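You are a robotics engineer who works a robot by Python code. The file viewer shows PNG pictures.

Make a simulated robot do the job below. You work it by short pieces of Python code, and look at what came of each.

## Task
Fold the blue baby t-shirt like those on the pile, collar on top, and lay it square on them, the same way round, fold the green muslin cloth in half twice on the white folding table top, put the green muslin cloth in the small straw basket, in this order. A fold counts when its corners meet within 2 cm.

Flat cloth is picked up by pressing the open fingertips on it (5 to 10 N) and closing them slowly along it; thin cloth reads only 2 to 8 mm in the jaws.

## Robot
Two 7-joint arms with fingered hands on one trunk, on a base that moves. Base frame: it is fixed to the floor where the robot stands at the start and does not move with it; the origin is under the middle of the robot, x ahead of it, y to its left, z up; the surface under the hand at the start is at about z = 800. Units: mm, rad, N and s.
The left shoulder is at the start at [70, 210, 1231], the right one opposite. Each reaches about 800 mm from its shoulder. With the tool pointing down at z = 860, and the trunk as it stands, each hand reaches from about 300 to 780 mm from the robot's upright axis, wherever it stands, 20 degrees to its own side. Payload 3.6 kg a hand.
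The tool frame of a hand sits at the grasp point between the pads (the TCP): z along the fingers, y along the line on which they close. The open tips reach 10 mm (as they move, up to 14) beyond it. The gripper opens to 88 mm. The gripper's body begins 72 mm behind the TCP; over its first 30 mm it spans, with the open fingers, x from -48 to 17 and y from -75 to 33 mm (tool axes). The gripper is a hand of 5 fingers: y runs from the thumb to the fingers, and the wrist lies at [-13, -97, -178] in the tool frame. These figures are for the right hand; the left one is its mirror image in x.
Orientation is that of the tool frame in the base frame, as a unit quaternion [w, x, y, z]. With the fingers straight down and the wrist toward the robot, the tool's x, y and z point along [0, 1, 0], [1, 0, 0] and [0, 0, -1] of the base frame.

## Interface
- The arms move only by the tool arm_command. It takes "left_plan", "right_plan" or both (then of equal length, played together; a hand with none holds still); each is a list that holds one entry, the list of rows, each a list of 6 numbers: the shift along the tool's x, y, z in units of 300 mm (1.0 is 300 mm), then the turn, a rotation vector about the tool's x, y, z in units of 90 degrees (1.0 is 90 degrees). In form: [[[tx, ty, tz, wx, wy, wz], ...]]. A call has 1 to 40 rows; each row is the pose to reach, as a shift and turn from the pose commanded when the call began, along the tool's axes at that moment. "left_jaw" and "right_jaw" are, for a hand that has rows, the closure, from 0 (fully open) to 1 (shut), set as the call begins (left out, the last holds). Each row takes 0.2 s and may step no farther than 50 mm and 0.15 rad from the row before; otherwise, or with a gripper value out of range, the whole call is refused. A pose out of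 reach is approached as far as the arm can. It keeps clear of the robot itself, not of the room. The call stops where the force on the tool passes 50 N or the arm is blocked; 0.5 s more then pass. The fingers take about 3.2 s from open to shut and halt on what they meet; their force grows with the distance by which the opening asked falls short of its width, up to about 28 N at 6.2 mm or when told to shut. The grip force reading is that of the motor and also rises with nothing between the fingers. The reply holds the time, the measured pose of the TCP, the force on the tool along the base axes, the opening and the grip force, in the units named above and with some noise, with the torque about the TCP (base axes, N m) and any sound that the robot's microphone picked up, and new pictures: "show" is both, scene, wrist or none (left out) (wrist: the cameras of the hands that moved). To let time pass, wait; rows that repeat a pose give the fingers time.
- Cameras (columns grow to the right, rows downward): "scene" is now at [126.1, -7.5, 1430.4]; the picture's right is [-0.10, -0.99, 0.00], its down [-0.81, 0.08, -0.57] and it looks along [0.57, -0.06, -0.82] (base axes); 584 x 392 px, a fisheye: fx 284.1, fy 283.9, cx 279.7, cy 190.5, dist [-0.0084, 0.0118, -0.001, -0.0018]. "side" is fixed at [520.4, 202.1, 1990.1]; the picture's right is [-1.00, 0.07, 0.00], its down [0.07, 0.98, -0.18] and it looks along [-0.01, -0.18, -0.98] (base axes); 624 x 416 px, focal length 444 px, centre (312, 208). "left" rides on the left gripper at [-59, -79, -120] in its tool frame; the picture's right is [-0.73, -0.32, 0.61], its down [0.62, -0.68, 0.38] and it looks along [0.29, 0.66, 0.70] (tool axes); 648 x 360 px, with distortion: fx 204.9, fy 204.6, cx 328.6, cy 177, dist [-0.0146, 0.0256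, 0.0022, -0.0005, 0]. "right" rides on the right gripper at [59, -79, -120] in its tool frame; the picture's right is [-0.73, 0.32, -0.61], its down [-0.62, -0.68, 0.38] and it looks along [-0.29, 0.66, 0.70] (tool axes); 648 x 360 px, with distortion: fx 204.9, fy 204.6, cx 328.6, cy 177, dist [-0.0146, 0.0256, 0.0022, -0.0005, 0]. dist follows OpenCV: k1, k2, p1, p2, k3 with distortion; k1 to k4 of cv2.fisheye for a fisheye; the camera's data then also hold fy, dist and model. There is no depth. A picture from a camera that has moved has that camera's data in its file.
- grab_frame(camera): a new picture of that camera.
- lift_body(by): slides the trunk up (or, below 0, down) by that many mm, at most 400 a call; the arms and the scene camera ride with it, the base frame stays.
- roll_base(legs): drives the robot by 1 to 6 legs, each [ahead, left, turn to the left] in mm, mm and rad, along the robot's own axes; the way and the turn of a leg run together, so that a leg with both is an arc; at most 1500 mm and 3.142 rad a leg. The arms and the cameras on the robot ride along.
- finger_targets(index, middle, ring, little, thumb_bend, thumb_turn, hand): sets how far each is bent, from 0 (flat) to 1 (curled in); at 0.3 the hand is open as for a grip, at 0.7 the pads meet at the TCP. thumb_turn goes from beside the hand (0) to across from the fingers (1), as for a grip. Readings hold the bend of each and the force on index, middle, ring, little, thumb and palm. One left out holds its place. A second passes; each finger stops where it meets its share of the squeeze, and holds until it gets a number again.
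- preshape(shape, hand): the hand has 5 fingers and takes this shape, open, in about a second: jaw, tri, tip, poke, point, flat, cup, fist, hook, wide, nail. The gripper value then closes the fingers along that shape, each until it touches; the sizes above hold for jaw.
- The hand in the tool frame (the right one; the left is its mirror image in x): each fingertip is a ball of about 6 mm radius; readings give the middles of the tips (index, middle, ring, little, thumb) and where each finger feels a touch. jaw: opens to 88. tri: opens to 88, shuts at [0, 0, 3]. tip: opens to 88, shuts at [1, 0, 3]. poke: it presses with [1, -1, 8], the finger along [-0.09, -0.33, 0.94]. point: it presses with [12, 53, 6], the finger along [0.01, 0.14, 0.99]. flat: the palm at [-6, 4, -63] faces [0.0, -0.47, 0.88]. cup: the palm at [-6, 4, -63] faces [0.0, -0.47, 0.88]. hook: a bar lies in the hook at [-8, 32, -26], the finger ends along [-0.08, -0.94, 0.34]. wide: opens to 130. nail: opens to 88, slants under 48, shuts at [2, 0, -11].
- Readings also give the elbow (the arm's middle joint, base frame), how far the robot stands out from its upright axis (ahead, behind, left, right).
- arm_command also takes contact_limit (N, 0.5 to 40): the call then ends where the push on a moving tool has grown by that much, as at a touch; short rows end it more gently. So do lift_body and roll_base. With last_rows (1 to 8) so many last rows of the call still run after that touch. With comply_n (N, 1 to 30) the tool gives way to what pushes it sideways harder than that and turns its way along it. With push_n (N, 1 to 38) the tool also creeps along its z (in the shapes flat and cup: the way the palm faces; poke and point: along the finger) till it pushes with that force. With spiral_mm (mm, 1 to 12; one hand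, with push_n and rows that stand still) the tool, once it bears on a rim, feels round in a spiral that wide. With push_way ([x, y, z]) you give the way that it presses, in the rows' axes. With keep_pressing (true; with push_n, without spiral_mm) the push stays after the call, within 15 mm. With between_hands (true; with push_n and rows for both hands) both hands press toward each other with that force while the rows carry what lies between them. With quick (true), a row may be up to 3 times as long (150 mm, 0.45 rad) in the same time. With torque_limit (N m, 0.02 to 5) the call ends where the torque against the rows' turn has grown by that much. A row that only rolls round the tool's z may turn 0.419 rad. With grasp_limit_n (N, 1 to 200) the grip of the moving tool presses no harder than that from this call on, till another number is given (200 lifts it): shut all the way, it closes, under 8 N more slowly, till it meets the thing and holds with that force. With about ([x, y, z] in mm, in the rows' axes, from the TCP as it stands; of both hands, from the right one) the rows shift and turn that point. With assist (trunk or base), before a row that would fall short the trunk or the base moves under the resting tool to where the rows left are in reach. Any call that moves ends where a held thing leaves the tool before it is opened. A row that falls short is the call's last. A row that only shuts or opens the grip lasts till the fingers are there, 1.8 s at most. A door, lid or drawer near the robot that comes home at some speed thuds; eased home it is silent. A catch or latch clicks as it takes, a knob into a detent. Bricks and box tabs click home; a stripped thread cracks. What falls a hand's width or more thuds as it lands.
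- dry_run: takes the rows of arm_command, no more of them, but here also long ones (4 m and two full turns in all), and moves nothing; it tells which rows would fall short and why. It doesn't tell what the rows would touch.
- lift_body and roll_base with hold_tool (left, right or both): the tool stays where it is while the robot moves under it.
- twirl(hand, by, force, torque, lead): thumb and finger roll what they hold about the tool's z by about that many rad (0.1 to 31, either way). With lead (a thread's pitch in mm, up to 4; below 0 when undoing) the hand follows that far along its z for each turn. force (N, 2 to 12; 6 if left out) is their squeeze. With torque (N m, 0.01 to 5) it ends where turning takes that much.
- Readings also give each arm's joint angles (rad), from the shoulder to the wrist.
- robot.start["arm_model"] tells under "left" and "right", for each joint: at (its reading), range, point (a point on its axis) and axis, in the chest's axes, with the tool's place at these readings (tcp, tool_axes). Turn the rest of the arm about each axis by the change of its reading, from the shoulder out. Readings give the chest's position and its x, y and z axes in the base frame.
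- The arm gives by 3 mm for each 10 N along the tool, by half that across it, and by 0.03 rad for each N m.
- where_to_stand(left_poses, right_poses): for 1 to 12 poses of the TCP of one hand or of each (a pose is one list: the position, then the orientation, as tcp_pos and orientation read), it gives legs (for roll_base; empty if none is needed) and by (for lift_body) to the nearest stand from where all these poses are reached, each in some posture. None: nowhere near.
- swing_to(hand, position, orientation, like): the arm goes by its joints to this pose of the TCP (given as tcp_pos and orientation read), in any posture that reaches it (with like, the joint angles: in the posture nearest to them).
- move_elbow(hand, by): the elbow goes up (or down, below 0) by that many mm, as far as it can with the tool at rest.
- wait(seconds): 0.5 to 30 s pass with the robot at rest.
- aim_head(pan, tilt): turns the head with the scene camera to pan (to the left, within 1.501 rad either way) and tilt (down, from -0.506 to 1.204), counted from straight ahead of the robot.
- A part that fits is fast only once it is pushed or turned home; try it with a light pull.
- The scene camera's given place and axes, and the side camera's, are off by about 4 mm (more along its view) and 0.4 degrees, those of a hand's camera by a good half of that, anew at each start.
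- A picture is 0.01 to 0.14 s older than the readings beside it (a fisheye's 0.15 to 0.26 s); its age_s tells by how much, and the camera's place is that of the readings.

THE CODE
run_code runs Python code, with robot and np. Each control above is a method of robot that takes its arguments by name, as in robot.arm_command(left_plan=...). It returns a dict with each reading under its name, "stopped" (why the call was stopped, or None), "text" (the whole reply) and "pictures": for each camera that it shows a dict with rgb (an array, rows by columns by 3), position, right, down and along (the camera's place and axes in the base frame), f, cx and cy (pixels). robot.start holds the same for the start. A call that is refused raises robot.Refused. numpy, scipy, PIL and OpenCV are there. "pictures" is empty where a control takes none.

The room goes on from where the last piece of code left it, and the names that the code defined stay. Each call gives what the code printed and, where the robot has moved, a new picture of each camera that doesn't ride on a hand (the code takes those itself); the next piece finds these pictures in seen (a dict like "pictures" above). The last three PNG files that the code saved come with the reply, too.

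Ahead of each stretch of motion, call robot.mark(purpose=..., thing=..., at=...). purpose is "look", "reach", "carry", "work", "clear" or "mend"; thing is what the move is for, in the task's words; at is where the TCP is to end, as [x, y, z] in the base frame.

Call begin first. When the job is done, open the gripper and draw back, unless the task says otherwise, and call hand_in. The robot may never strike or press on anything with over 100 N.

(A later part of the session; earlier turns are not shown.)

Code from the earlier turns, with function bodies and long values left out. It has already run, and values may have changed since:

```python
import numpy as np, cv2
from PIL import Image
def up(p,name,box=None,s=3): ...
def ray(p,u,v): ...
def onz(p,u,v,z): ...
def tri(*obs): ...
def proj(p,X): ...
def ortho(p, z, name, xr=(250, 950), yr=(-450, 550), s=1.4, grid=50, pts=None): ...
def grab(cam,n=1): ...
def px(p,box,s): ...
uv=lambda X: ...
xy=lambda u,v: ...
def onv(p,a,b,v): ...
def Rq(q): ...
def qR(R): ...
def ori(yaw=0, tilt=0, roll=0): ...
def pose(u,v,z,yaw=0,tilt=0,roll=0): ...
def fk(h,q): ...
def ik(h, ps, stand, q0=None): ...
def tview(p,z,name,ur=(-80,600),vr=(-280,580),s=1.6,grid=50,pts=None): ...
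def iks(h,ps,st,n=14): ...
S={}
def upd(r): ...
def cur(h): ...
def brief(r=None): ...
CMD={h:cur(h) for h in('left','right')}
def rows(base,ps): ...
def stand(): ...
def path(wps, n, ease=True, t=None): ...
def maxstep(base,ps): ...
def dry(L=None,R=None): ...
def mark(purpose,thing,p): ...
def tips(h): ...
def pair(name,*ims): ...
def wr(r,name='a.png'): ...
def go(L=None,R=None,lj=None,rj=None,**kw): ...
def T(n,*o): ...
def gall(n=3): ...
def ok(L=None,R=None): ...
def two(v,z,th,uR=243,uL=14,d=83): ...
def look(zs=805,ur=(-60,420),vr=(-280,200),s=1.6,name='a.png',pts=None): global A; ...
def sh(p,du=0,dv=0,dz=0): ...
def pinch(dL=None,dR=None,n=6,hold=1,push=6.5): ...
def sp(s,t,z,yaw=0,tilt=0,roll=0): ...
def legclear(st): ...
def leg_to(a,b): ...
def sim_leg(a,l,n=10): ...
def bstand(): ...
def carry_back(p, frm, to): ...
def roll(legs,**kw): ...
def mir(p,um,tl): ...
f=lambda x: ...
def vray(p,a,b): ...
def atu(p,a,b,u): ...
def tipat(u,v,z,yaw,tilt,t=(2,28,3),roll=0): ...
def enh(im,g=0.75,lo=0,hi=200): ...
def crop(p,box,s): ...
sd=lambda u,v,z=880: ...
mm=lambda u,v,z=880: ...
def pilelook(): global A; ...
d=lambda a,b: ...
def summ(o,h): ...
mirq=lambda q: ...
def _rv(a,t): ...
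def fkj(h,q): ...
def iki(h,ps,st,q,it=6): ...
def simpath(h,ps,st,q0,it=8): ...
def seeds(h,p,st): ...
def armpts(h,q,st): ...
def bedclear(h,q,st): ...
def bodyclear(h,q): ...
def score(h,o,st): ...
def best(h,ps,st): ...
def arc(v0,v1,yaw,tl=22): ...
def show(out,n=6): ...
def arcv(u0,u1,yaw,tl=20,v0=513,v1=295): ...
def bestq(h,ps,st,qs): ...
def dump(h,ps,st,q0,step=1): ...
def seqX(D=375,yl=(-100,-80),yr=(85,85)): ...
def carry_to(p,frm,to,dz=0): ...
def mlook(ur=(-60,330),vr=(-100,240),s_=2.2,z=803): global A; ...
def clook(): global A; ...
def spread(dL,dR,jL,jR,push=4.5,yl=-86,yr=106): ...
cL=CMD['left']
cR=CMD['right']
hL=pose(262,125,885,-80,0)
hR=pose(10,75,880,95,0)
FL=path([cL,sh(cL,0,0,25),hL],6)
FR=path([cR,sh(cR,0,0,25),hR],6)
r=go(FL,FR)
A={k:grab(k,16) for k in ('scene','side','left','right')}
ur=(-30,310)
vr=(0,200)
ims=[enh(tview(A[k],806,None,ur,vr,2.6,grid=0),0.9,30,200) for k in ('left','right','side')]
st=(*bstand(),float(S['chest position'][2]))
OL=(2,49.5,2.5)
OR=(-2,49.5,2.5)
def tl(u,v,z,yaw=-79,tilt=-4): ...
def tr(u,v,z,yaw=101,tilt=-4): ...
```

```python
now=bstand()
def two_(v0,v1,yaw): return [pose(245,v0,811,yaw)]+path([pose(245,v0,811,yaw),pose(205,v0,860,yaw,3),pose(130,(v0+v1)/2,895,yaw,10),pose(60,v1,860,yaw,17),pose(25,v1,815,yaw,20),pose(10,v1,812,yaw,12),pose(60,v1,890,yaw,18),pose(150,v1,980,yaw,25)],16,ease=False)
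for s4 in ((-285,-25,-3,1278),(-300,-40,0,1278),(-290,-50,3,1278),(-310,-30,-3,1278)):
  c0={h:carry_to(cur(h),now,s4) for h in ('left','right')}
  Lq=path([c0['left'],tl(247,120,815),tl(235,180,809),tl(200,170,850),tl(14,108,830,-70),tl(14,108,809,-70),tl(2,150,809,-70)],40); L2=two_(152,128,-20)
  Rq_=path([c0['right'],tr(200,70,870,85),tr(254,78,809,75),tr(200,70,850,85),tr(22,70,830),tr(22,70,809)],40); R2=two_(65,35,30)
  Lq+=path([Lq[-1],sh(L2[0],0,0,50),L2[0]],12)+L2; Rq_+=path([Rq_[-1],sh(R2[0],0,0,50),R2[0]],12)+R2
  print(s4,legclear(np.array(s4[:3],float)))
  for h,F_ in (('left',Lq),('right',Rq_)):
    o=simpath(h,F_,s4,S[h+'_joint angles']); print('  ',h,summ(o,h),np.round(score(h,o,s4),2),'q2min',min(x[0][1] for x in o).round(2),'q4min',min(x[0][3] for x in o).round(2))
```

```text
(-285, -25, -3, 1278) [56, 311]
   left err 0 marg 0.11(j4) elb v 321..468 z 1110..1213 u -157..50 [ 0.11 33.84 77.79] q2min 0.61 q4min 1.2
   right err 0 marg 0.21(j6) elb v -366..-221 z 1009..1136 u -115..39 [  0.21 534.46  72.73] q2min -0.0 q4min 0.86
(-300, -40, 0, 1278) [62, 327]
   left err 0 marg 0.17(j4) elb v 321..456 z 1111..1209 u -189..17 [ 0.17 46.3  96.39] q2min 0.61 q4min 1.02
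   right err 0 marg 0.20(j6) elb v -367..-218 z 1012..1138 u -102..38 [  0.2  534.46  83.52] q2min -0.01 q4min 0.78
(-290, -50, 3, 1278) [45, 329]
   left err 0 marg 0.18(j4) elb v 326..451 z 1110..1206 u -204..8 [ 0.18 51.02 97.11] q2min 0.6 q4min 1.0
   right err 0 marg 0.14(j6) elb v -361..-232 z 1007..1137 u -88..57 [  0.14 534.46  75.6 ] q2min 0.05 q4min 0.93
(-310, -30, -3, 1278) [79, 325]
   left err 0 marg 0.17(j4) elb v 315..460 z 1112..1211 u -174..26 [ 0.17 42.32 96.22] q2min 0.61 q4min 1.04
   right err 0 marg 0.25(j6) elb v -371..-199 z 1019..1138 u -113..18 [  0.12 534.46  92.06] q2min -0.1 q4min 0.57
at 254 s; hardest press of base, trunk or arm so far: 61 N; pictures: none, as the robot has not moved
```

```python
mark('mend','green muslin cloth',tl(247,120,809))
r=roll([leg_to(bstand(),np.array([-300,-43,0.]))])
st=(*bstand(),float(S['chest position'][2]))
aL=tl(247,121,832); aR=tr(252,77,832,78)
FL=path([CMD['left'],sh(aL,0,12,22),aL],12); FR=path([CMD['right'],sh(tr(170,45,880,84),0,0,0),aR],12)
for h,F_ in (('left',FL),('right',FR)):
    o=simpath(h,F_,st,S[h+'_joint angles']); print(summ(o,h),np.round(score(h,o,st),2),np.round(o[-1][0],2))
def tipspath(F_,t): return np.round([[*uv(p[0]+p[1].apply(t)),(p[0]+p[1].apply(t))[2]] for p in F_])
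print(np.c_[tipspath(FL,OL),tipspath(FR,OR)]); print(ok(FL,FR))
```

```text
stopped: None clock 256.2
left [250.4  68.9] 883.2 yaw -77 w 41.6 gf 0.0 F [0.0, 0.9, -0.3] ff [0.0, 0.1, 0.1, 0.0, 0.1, 0.0] q [1.23, 0.62, -1.73, 1.27, 1.98, -0.69, -1.0] elb [ 20.2 317.5] 1185.0
right [1.3 7.8] 879.4 yaw 98 w 37.9 gf 0.0 F [0.5, 0.4, 0.4] ff [0.0, 0.1, 0.0, 0.1, 0.0, 0.0] q [0.95, 0.48, -1.67, 1.98, 1.03, -0.81, -0.2] elb [  -1.6 -374.7] 1111.0
[-305.5  -42.9   -0.4]
err 0 marg 0.58(j6) elb v 320..356 z 1166..1185 u -14..12 [  0.35 145.96 211.25] [ 1.12  0.69 -1.67  1.09  2.07 -0.81 -1.32]
err 0 marg 0.43(j2) elb v -374..-234 z 1119..1142 u -5..30 [  0.34 598.02 135.98] [ 1.04  0.02 -1.49  0.79  1.55 -0.79 -0.78]
[[262.  36. 881.  12.  53. 878.]
 [260.  53. 880.  32.  49. 879.]
 [257.  72. 879.  56.  44. 880.]
 [255.  90. 877.  82.  41. 881.]
 [252. 106. 874. 110.  39. 881.]
 [250. 118. 870. 138.  40. 881.]
 [249. 127. 865. 165.  44. 880.]
 [248. 131. 860. 189.  50. 877.]
 [247. 133. 855. 210.  57. 866.]
 [247. 131. 848. 228.  64. 853.]
 [247. 126. 839. 242.  71. 841.]
 [247. 121. 832. 252.  77. 832.]]
True
at 256 s; hardest press of base, trunk or arm so far: 61 N; pictures: scene, side
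```

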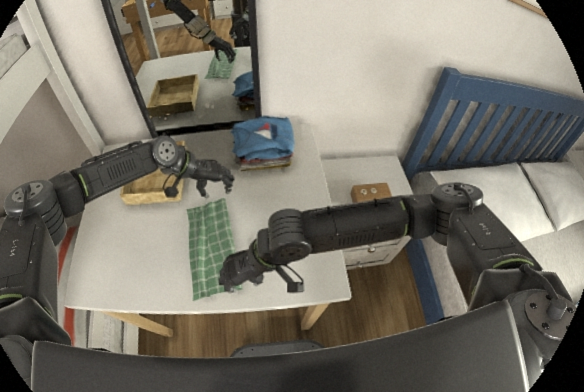

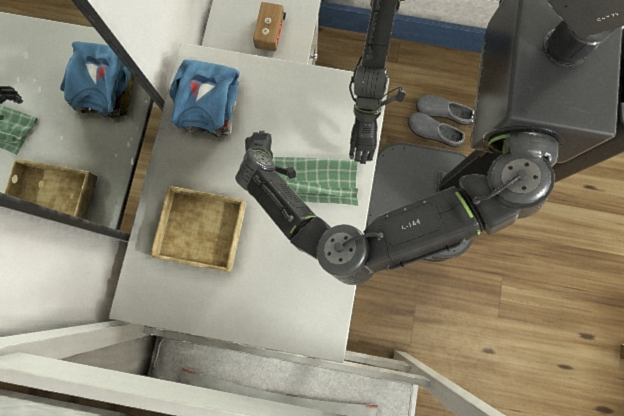

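```python
r=go(FL,FR,0,0); print(tips('left'),tips('right'))
A={k:grab(k,6) for k in ('scene','side','left','right')}
pair('b.png',enh(tview(A['left'],808,None,(170,310),(20,200),4,grid=10,pts=tips('left')[:3]),0.9,0,200),enh(tview(A['right'],808,None,(170,310),(20,200),4,grid=10,pts=tips('right')[:3]),0.9,0,220))
pair('a.png',enh(crop(A['scene'],(150,150,290,290),5),0.9,0,220),enh(crop(A['side'],(200,90,340,230),5),0.9,0,220))
```

```text
['hardest press of base, trunk or arm so far: 61 N', 'stops so far: 1']
stopped: None clock 259.1
left [235.2 168.4] 838.1 yaw -79 w 87.4 gf 0.0 F [-0.2, 0.2, -0.1] ff [0.1, 0.0, 0.0, 0.0, 0.1, 0.1] q [1.12, 0.73, -1.67, 1.16, 2.04, -0.79, -1.28] elb [ -8.8 346.3] 1168.0
right [239.8  28.4] 837.7 yaw 78 w 87.5 gf 0.0 F [0.3, 0.6, 0.5] ff [0.0, 0.1, 0.0, 0.1, 0.0, 0.0] q [1.02, 0.06, -1.47, 0.88, 1.47, -0.8, -0.7] elb [  32.6 -248.6] 1120.0
[[239.7 119.7 832.6]
 [253.6 122.  830.2]
 [267.1 124.  834.8]
 [279.4 127.5 851.1]
 [225.9 217.  840.2]] [[244.9  77.  833. ]
 [259.1  75.1 830.6]
 [273.1  73.6 833.5]
 [283.5  66.1 848.6]
 [229.2 -20.8 840.6]]
at 259 s; hardest press of base, trunk or arm so far: 61 N; pictures: scene, side, b.png, a.png
```

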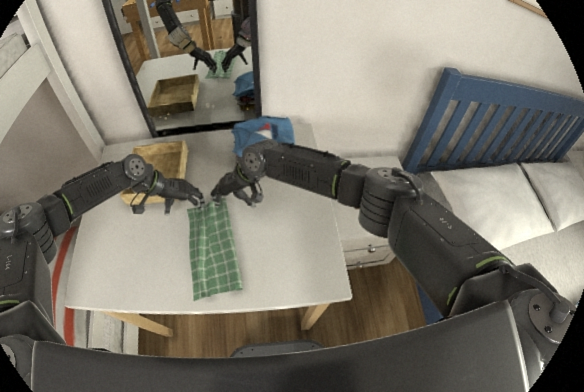

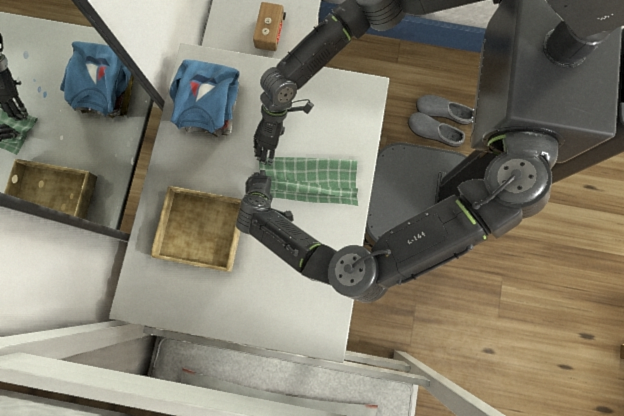

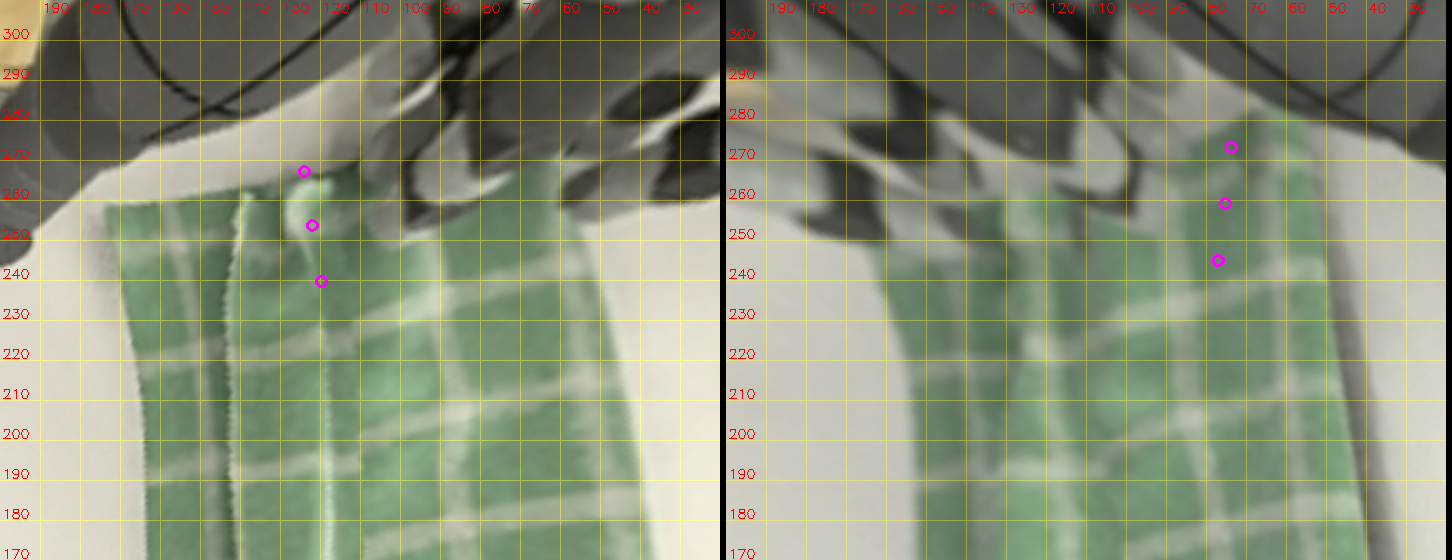

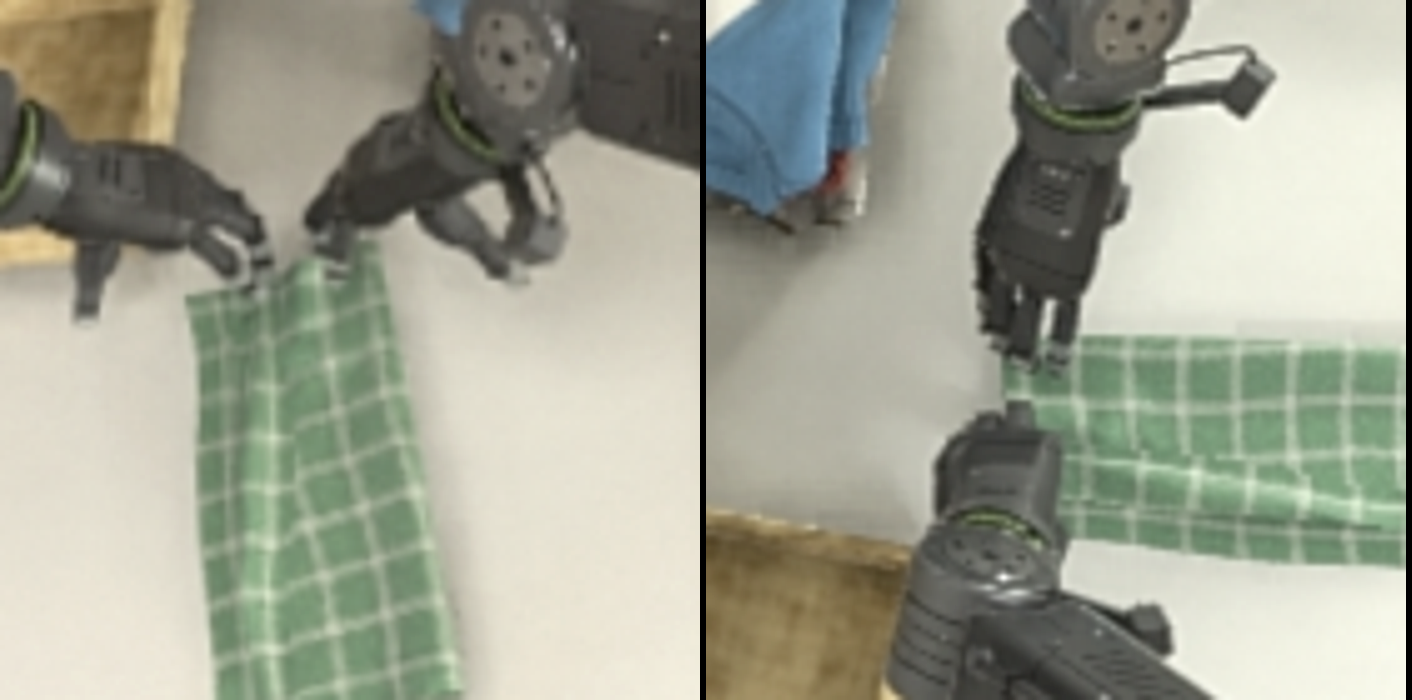

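```python
OL=(2,49.5,3); OR=(-2,49.5,3)
def tl(u,v,z,yaw=-79,tilt=-4): return tipat(u,v,z,yaw,tilt,t=OL,roll=7)
def tr(u,v,z,yaw=101,tilt=-4): return tipat(u,v,z,yaw,tilt,t=OR,roll=-7)
aL=tl(238,115,812); aR=tr(245,73,811,78)
FL=path([CMD['left'],aL],5); FR=path([CMD['right'],aR],5)
r=go(FL,FR,0,0); print(tips('left'),tips('right'))
r=go(None,[CMD['right']]*4,None,0,push_n=7,keep_pressing=True); print(tips('right'))
r=go([CMD['left']]*4,None,0,None,push_n=2.5); print(tips('left'))
def flook(ur=(170,310),vr=(20,200)):
    global A
    A={k:grab(k,6) for k in ('scene','side','left','right')}
    pair('b.png',enh(tview(A['left'],806,None,ur,vr,4,grid=10),0.9,0,200),enh(crop(A['left'],(250,60,470,260),3),0.75,20,190))
    pair('c.png',enh(tview(A['scene'],805,None,(-40,310),(-10,220),2.4),0.9,0,230),enh(tview(A['side'],805,None,(-40,310),(-10,220),2.4),0.9,0,230))
flook()
```

```text
['hardest press of base, trunk or arm so far: 61 N', 'stops so far: 1']
stopped: None clock 260.7
left [225.9 162.7] 818.6 yaw -80 w 87.4 gf 0.0 F [0.1, 0.5, -0.4] ff [0.1, 0.0, 0.0, 0.0, 0.1, 0.1] q [1.08, 0.78, -1.7, 1.28, 1.93, -0.6, -1.25] elb [-20.6 356.7] 1162.0
right [232.5  25.6] 816.9 yaw 79 w 87.5 gf 0.1 F [0.4, 0.6, 0.2] ff [0.0, 0.0, 0.0, 0.1, 0.0, 0.0] q [1.01, 0.11, -1.58, 1.0, 1.31, -0.65, -0.56] elb [  27.8 -262.1] 1115.0
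[[230.6 114.2 812.5]
 [244.7 116.4 811.9]
 [257.6 118.1 818.3]
 [267.8 121.  836. ]
 [216.8 211.5 820.7]] [[237.6  74.1 811.7]
 [252.1  72.4 811. ]
 [265.6  71.1 815.7]
 [274.3  64.  832. ]
 [221.9 -23.6 819.7]]
right off the last row by 5.4
['hardest press of base, trunk or arm so far: 61 N', 'stops so far: 1']
stopped: None clock 261.8
left [225.3 162.6] 819.0 yaw -80 w 87.4 gf 0.1 F [0.1, 0.3, -0.4] ff [0.1, 0.0, 0.0, 0.0, 0.0, 0.0] q [1.08, 0.78, -1.7, 1.28, 1.93, -0.6, -1.26] elb [-20.6 356.7] 1162.0
right [232.5  25. ] 811.8 yaw 78 w 87.4 gf 0.0 F [-0.8, -0.7, 7.4] ff [0.0, 0.1, 0.0, 0.0, 0.0, 0.0] q [0.99, 0.1, -1.57, 0.97, 1.33, -0.64, -0.6] elb [  26.1 -259.5] 1111.0
[[238.1  74.2 805.9]
 [253.7  71.  807.1]
 [265.7  70.4 811.1]
 [274.3  63.2 827.4]
 [221.9 -24.2 814.1]]
left off the last row by 3.3
['hardest press of base, trunk or arm so far: 61 N', 'stops so far: 1']
stopped: None clock 263.5
left [226.2 162.6] 814.9 yaw -80 w 87.4 gf 0.2 F [-0.1, 0.4, -0.1] ff [0.1, 0.1, 0.1, 0.0, 0.0, 0.0] q [1.06, 0.76, -1.69, 1.26, 1.94, -0.6, -1.27] elb [-20.2 354.8] 1159.0
right [232.9  25.2] 811.9 yaw 79 w 85.4 gf 0.0 F [-1.5, -0.2, 6.0] ff [0.0, 0.1, 0.0, 0.0, 0.0, 0.0] q [0.99, 0.1, -1.57, 0.97, 1.33, -0.64, -0.6] elb [  25.4 -260.7] 1111.0
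[[230.9 114.  808.8]
 [245.  116.2 808.2]
 [257.8 117.9 814.6]
 [268.  120.9 832.3]
 [217.  211.3 817. ]]
at 263 s; hardest press of base, trunk or arm so far: 61 N; pictures: scene, side, b.png, c.png
```

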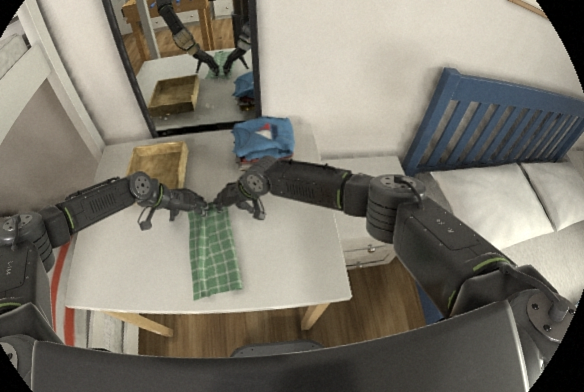

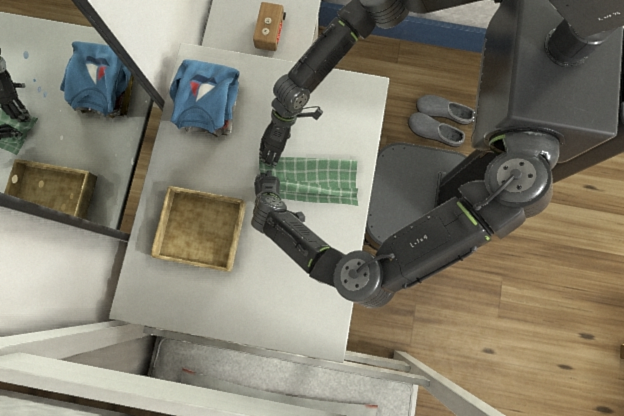

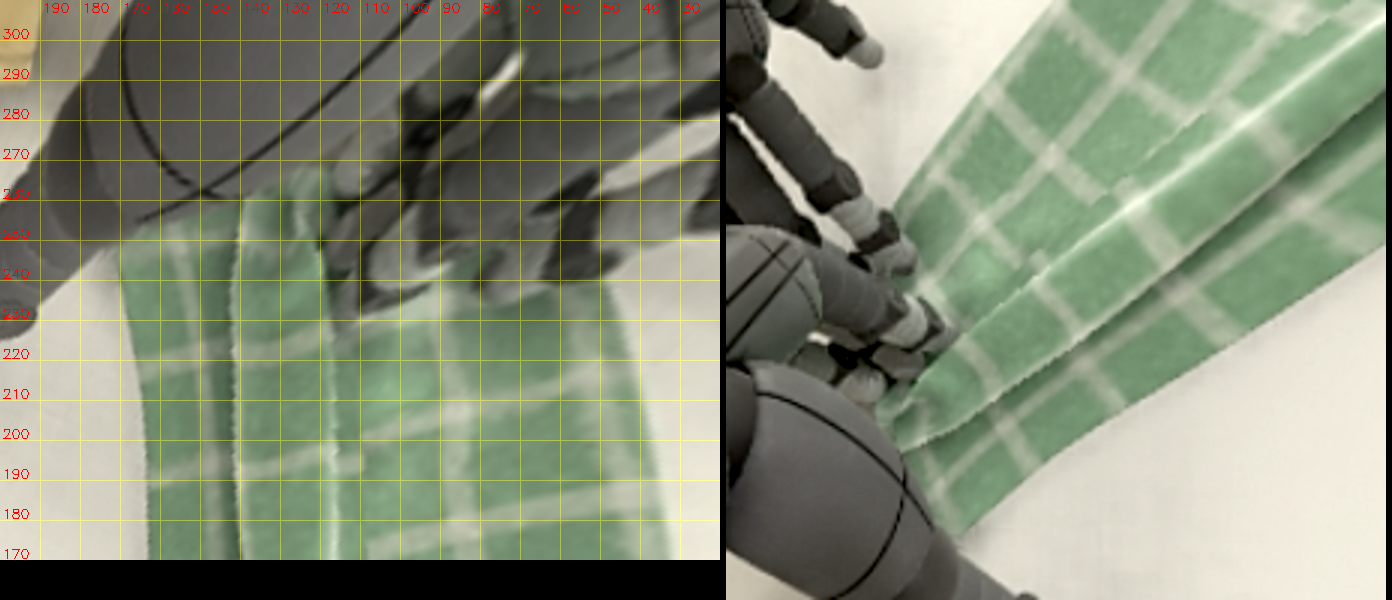

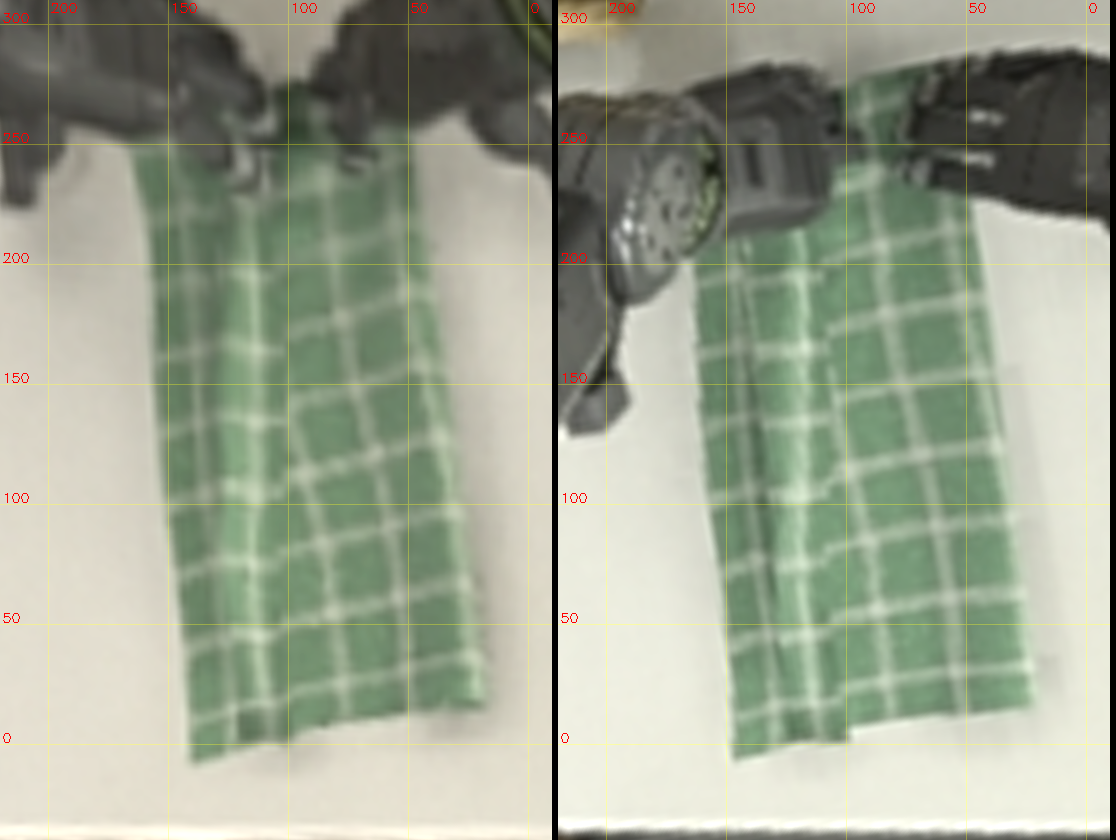

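```python
cL=CMD['left']; d=np.array([-0.17,0.985])
L=[cL,cL]+[sh(cL,*(d*5*(i+1)),0) for i in range(6)]
mark('mend','green muslin cloth',sh(cL,*(d*58),0))
r=go(L,None,0,None,push_n=2.5); print(tips('left')); flook()
```

```text
['hardest press of base, trunk or arm so far: 61 N', 'stops so far: 1']
stopped: None clock 265.8
left [221.7 192.1] 813.0 yaw -80 w 86.2 gf 0.1 F [-0.6, -1.2, 1.9] ff [0.0, 0.1, 0.0, 0.0, 0.0, 0.0] q [1.02, 0.82, -1.64, 1.24, 1.98, -0.64, -1.37] elb [-33.5 366.9] 1157.0
right [232.9  25.6] 811.8 yaw 78 w 85.4 gf 0.1 F [-0.6, -0.3, 6.8] ff [0.0, 0.0, 0.0, 0.1, 0.0, 0.1] q [0.99, 0.1, -1.56, 0.97, 1.33, -0.64, -0.6] elb [  25.1 -259.7] 1111.0
[[226.7 143.2 805.9]
 [239.8 145.6 808.4]
 [253.4 147.4 812.9]
 [263.6 150.5 830.6]
 [212.6 240.8 814.9]]
at 266 s; hardest press of base, trunk or arm so far: 61 N; pictures: scene, side, b.png, c.png
```

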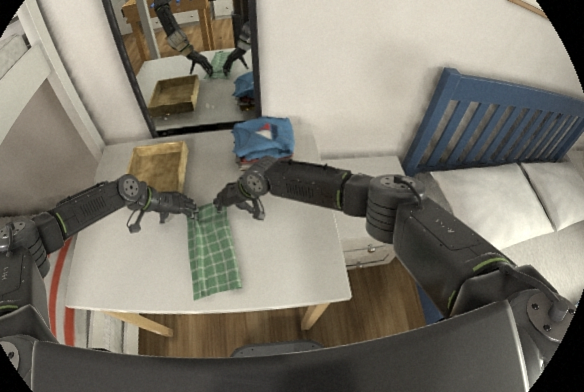

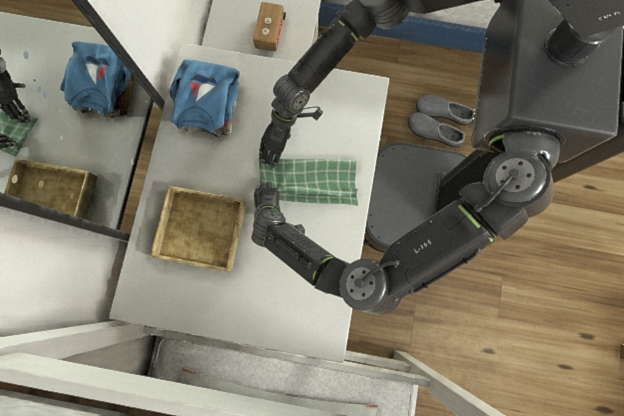

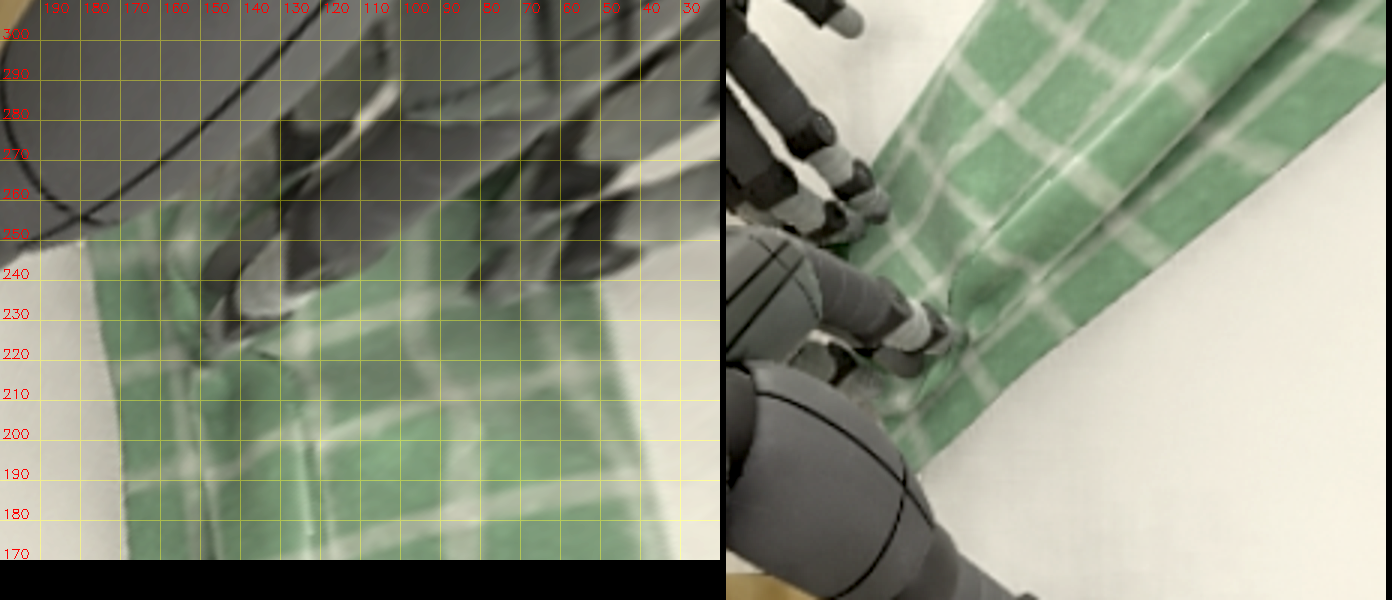

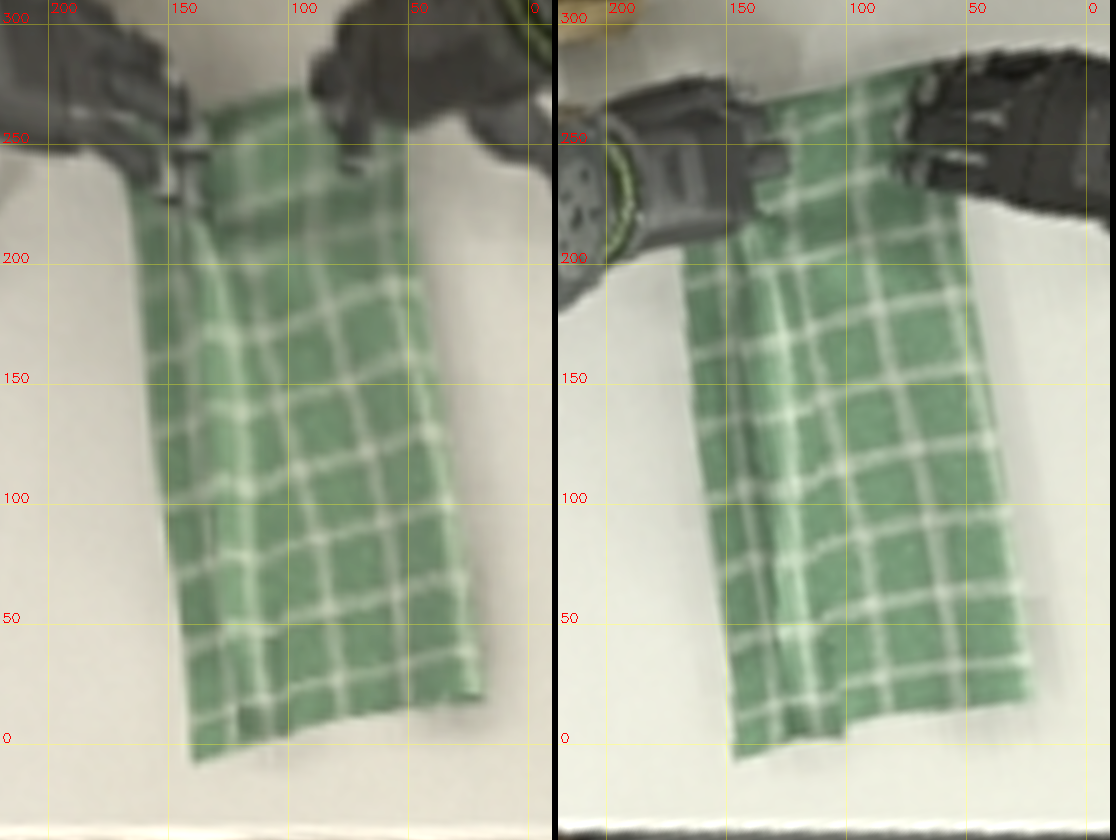

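```python
cL=CMD['left']
L=[sh(cL,*(d*5*(i+1)),0) for i in range(4)]
r=go(L,None,0,None,push_n=2.5); print(tips('left')); flook((170,310),(50,230))
Image.fromarray(enh(crop(A['right'],(260,60,420,220),5),0.85,20,200)).save('a.png')
```

```text
['hardest press of base, trunk or arm so far: 61 N', 'stops so far: 1']
stopped: None clock 267.3
left [217.8 211.8] 812.9 yaw -80 w 87.0 gf 0.1 F [-0.3, -1.0, 2.6] ff [0.0, 0.1, 0.0, 0.0, 0.1, 0.1] q [1.0, 0.85, -1.6, 1.23, 2.0, -0.67, -1.43] elb [-41.5 374.2] 1157.0
right [233.1  26.8] 812.3 yaw 78 w 85.0 gf 0.1 F [1.2, 1.3, 7.7] ff [0.1, 0.0, 0.0, 0.1, 0.1, 0.1] q [0.99, 0.1, -1.56, 0.97, 1.33, -0.64, -0.6] elb [  26.1 -259.5] 1111.0
[[222.8 163.  805.8]
 [236.  164.4 808.2]
 [249.4 167.2 812.8]
 [259.6 170.2 830.5]
 [208.7 260.6 814.8]]
at 267 s; hardest press of base, trunk or arm so far: 61 N; pictures: scene, side, b.png, c.png, a.png
```

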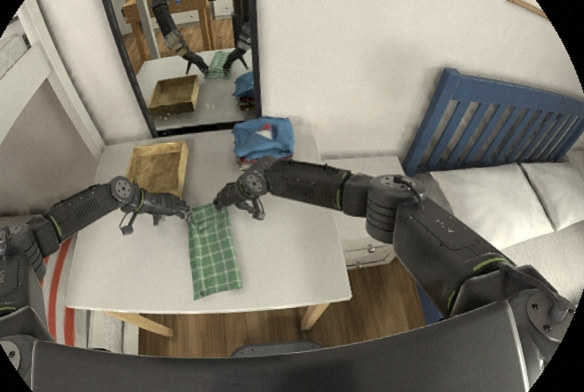

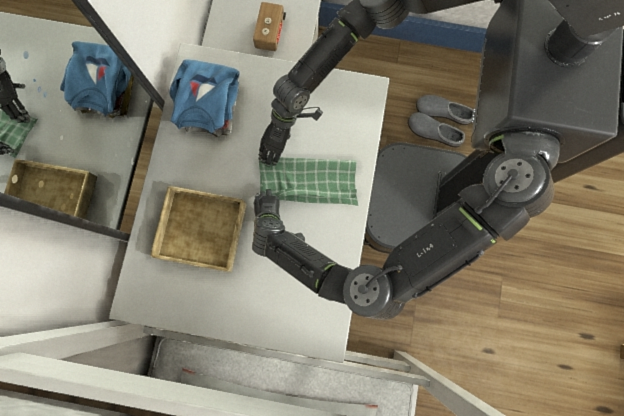

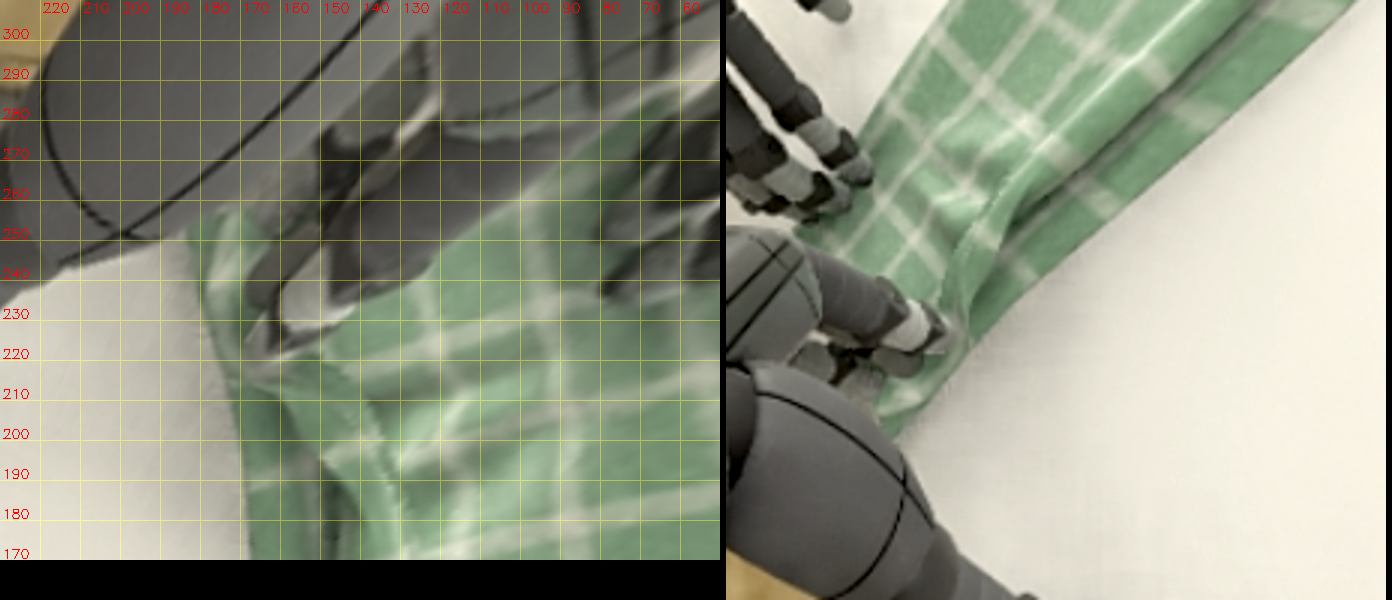

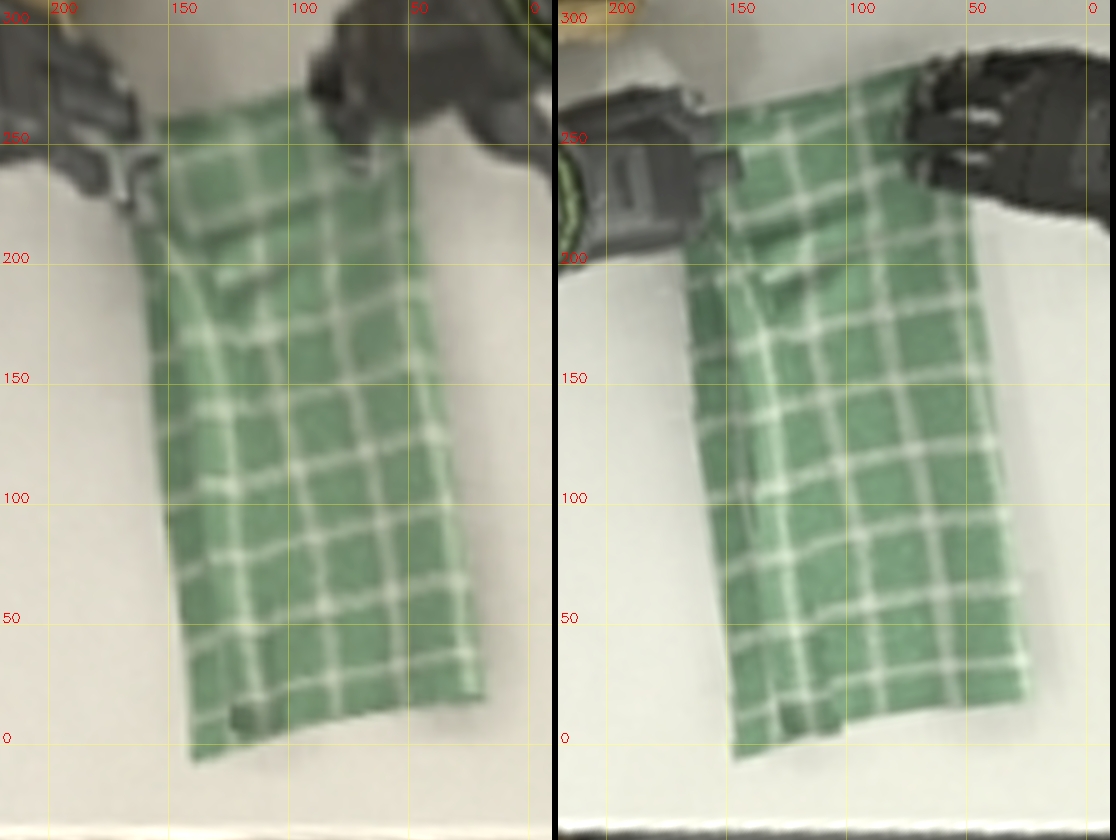

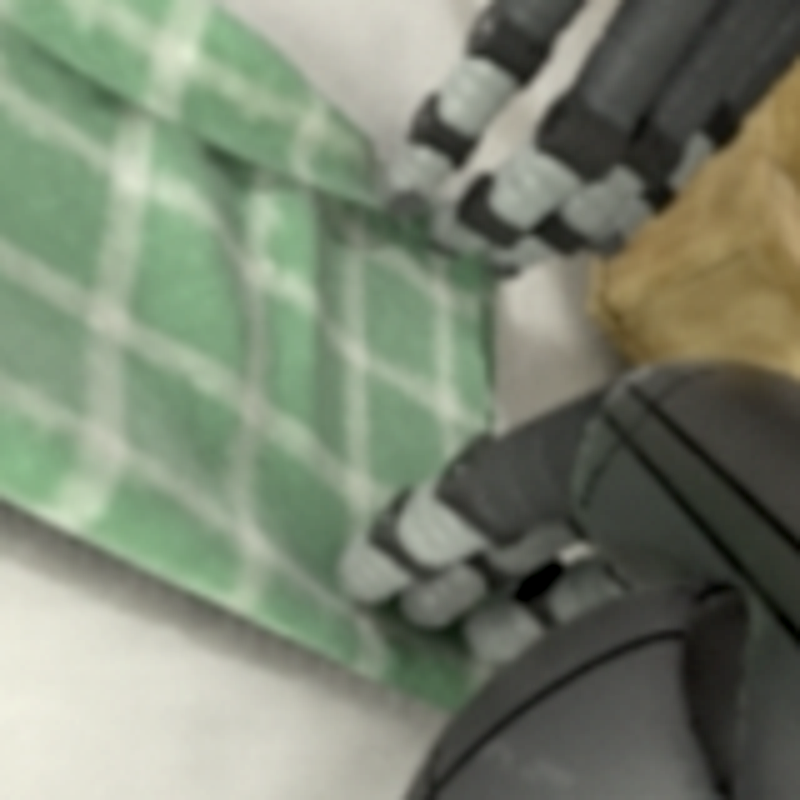

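```python
cL=CMD['left']
L=path([cL,sh(cL,0,1,12),sh(cL,3,-10,22),sh(cL,7,-22,20)],6)
r=go(L,None,0,None); print(tips('left')); flook((170,310),(50,230))
Image.fromarray(enh(crop(A['right'],(230,30,420,200),5),0.85,20,200)).save('a.png')
```

```text
['hardest press of base, trunk or arm so far: 61 N', 'stops so far: 1']
stopped: None clock 269.0
left [225.1 190.3] 832.2 yaw -80 w 87.4 gf 0.1 F [-0.5, 0.6, -0.2] ff [0.0, 0.0, 0.0, 0.0, 0.0, 0.0] q [1.05, 0.84, -1.62, 1.29, 1.93, -0.67, -1.3] elb [-33.8 372. ] 1166.0
right [232.7  26.2] 812.9 yaw 79 w 84.2 gf 0.0 F [0.4, 1.4, 7.7] ff [0.0, 0.0, 0.0, 0.0, 0.0, 0.0] q [0.99, 0.1, -1.56, 0.97, 1.33, -0.64, -0.6] elb [  25.4 -260.7] 1111.0
[[229.8 141.6 825.4]
 [243.2 142.8 827.3]
 [256.7 145.6 831.9]
 [266.9 148.6 849.6]
 [216.  239.  834.3]]
at 269 s; hardest press of base, trunk or arm so far: 61 N; pictures: scene, side, b.png, c.png, a.png
```

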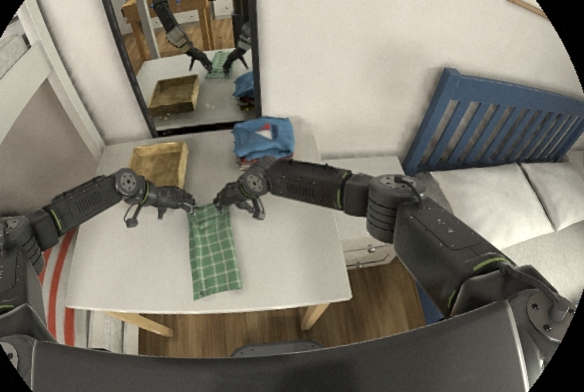

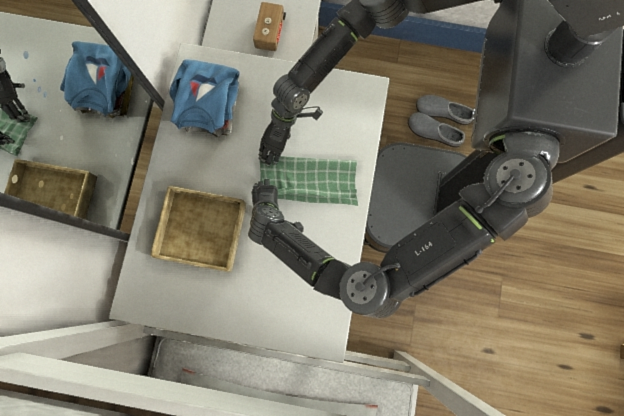

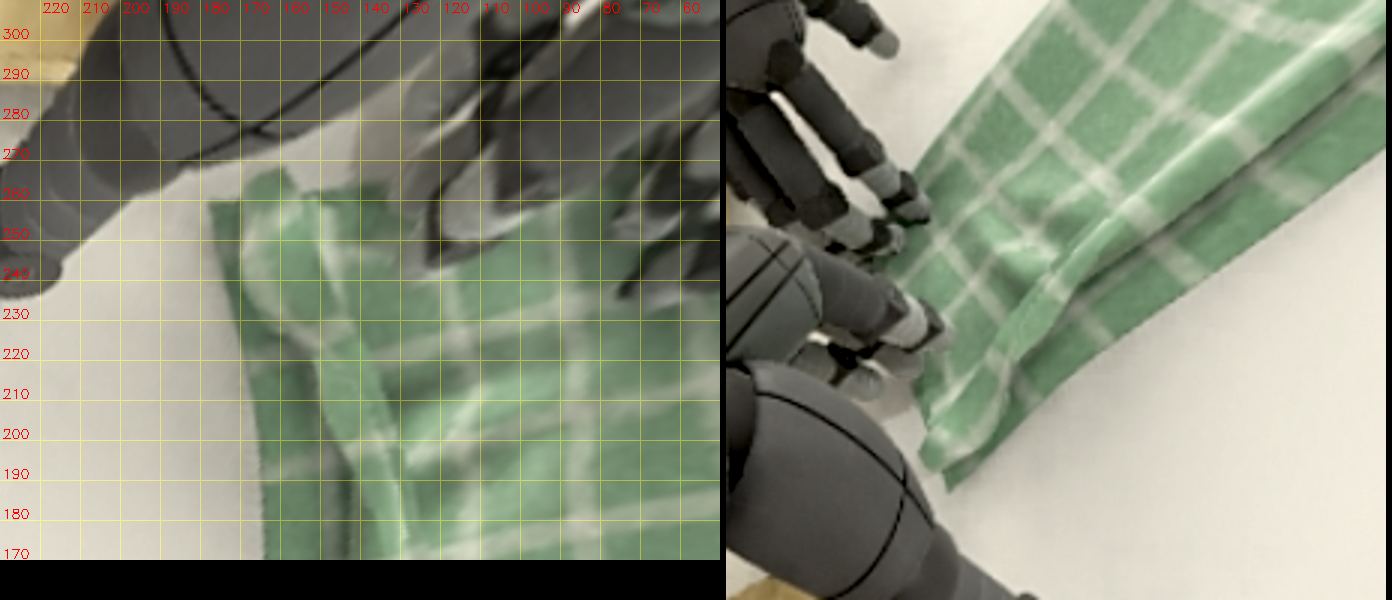

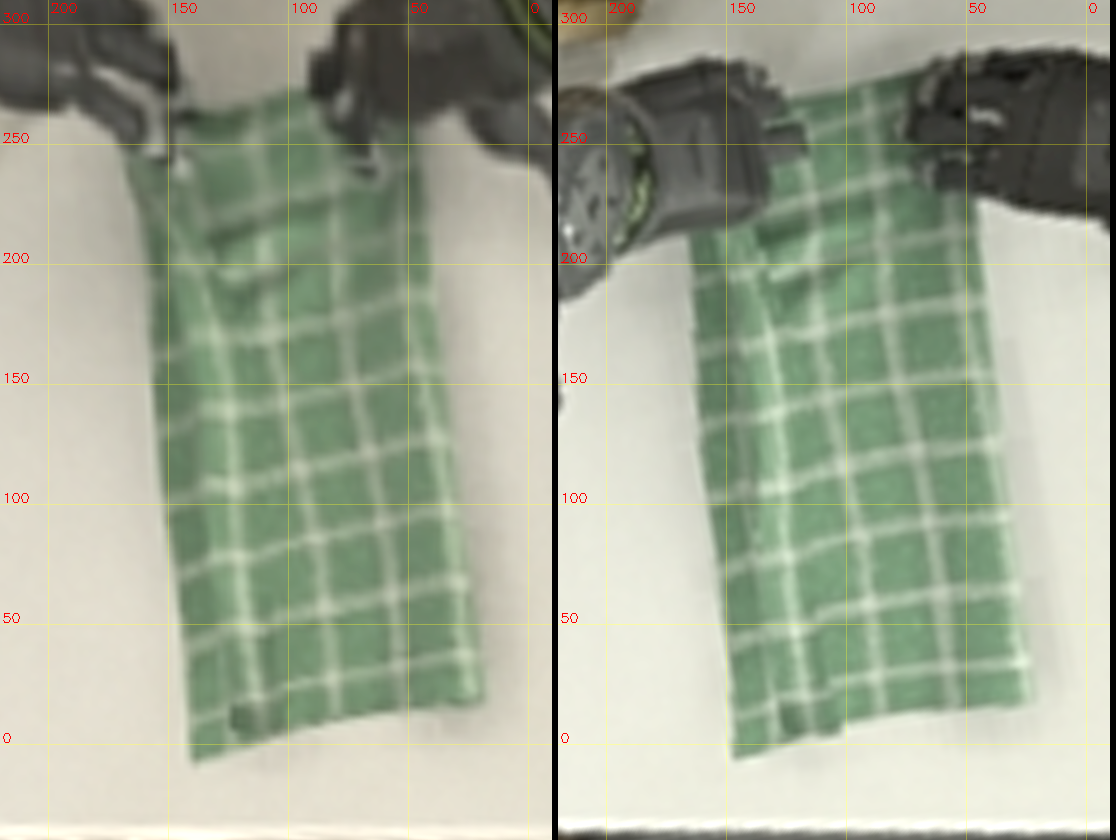

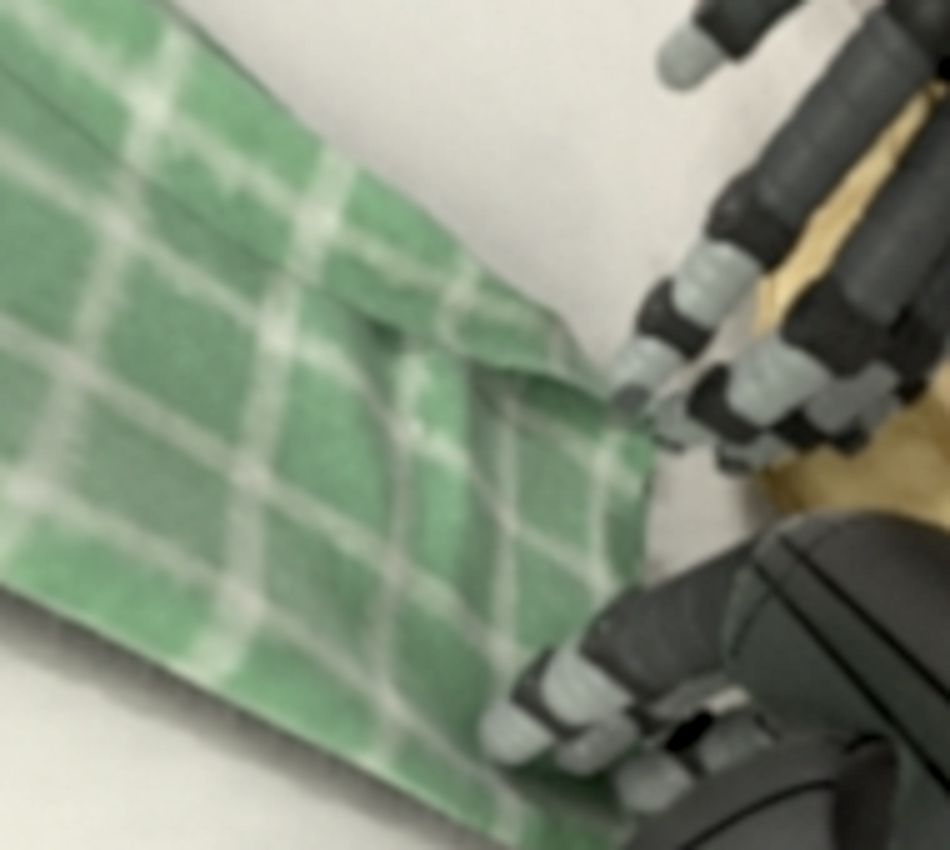

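```python
aL=tl(245,134,809.5)
L=path([CMD['left'],sh(aL,0,0,6),aL],4)
r=go(L,None,0,None); print(tips('left'))
cL=CMD['left']
L=[cL]+[sh(cL,*(d*6*(i+1)),0) for i in range(8)]
r=go(L,None,0,None,push_n=2); print(tips('left')); flook((170,310),(50,230))
Image.fromarray(enh(crop(A['right'],(230,30,420,200),5),0.85,20,200)).save('a.png')
```

```text
['hardest press of base, trunk or arm so far: 61 N', 'stops so far: 1']
stopped: None clock 270.3
left [233.7 182.4] 815.4 yaw -79 w 87.4 gf 0.1 F [-0.6, 0.5, -0.2] ff [0.0, 0.0, 0.0, 0.1, 0.0, 0.0] q [1.03, 0.77, -1.61, 1.2, 1.93, -0.66, -1.32] elb [-24.8 356.7] 1154.0
right [232.7  26.3] 812.9 yaw 79 w 84.2 gf 0.2 F [0.1, 1.5, 7.8] ff [0.0, 0.0, 0.0, 0.0, 0.0, 0.0] q [0.99, 0.1, -1.56, 0.97, 1.33, -0.64, -0.6] elb [  26.3 -260.4] 1111.0
[[238.8 133.9 808.2]
 [252.2 135.2 810.1]
 [265.7 138.  814.7]
 [275.9 141.  832.5]
 [224.1 231.  817.8]]
['hardest press of base, trunk or arm so far: 61 N', 'stops so far: 1']
stopped: None clock 272.9
left [225.  229.7] 813.4 yaw -79 w 87.6 gf 0.1 F [0.3, -0.4, 1.0] ff [0.1, 0.0, 0.1, 0.0, 0.0, 0.1] q [0.97, 0.85, -1.53, 1.17, 2.0, -0.72, -1.47] elb [-43.5 373.7] 1153.0
right [232.7  26.2] 812.9 yaw 79 w 84.4 gf 0.1 F [0.6, 1.2, 7.7] ff [0.0, 0.0, 0.0, 0.0, 0.0, 0.1] q [0.99, 0.1, -1.56, 0.97, 1.33, -0.64, -0.6] elb [  26.3 -260.4] 1111.0
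[[230.4 181.1 808.1]
 [243.3 184.3 807.4]
 [257.  185.3 812.8]
 [267.1 188.3 830.6]
 [215.4 278.4 815.7]]
at 273 s; hardest press of base, trunk or arm so far: 61 N; pictures: scene, side, b.png, c.png, a.png
```

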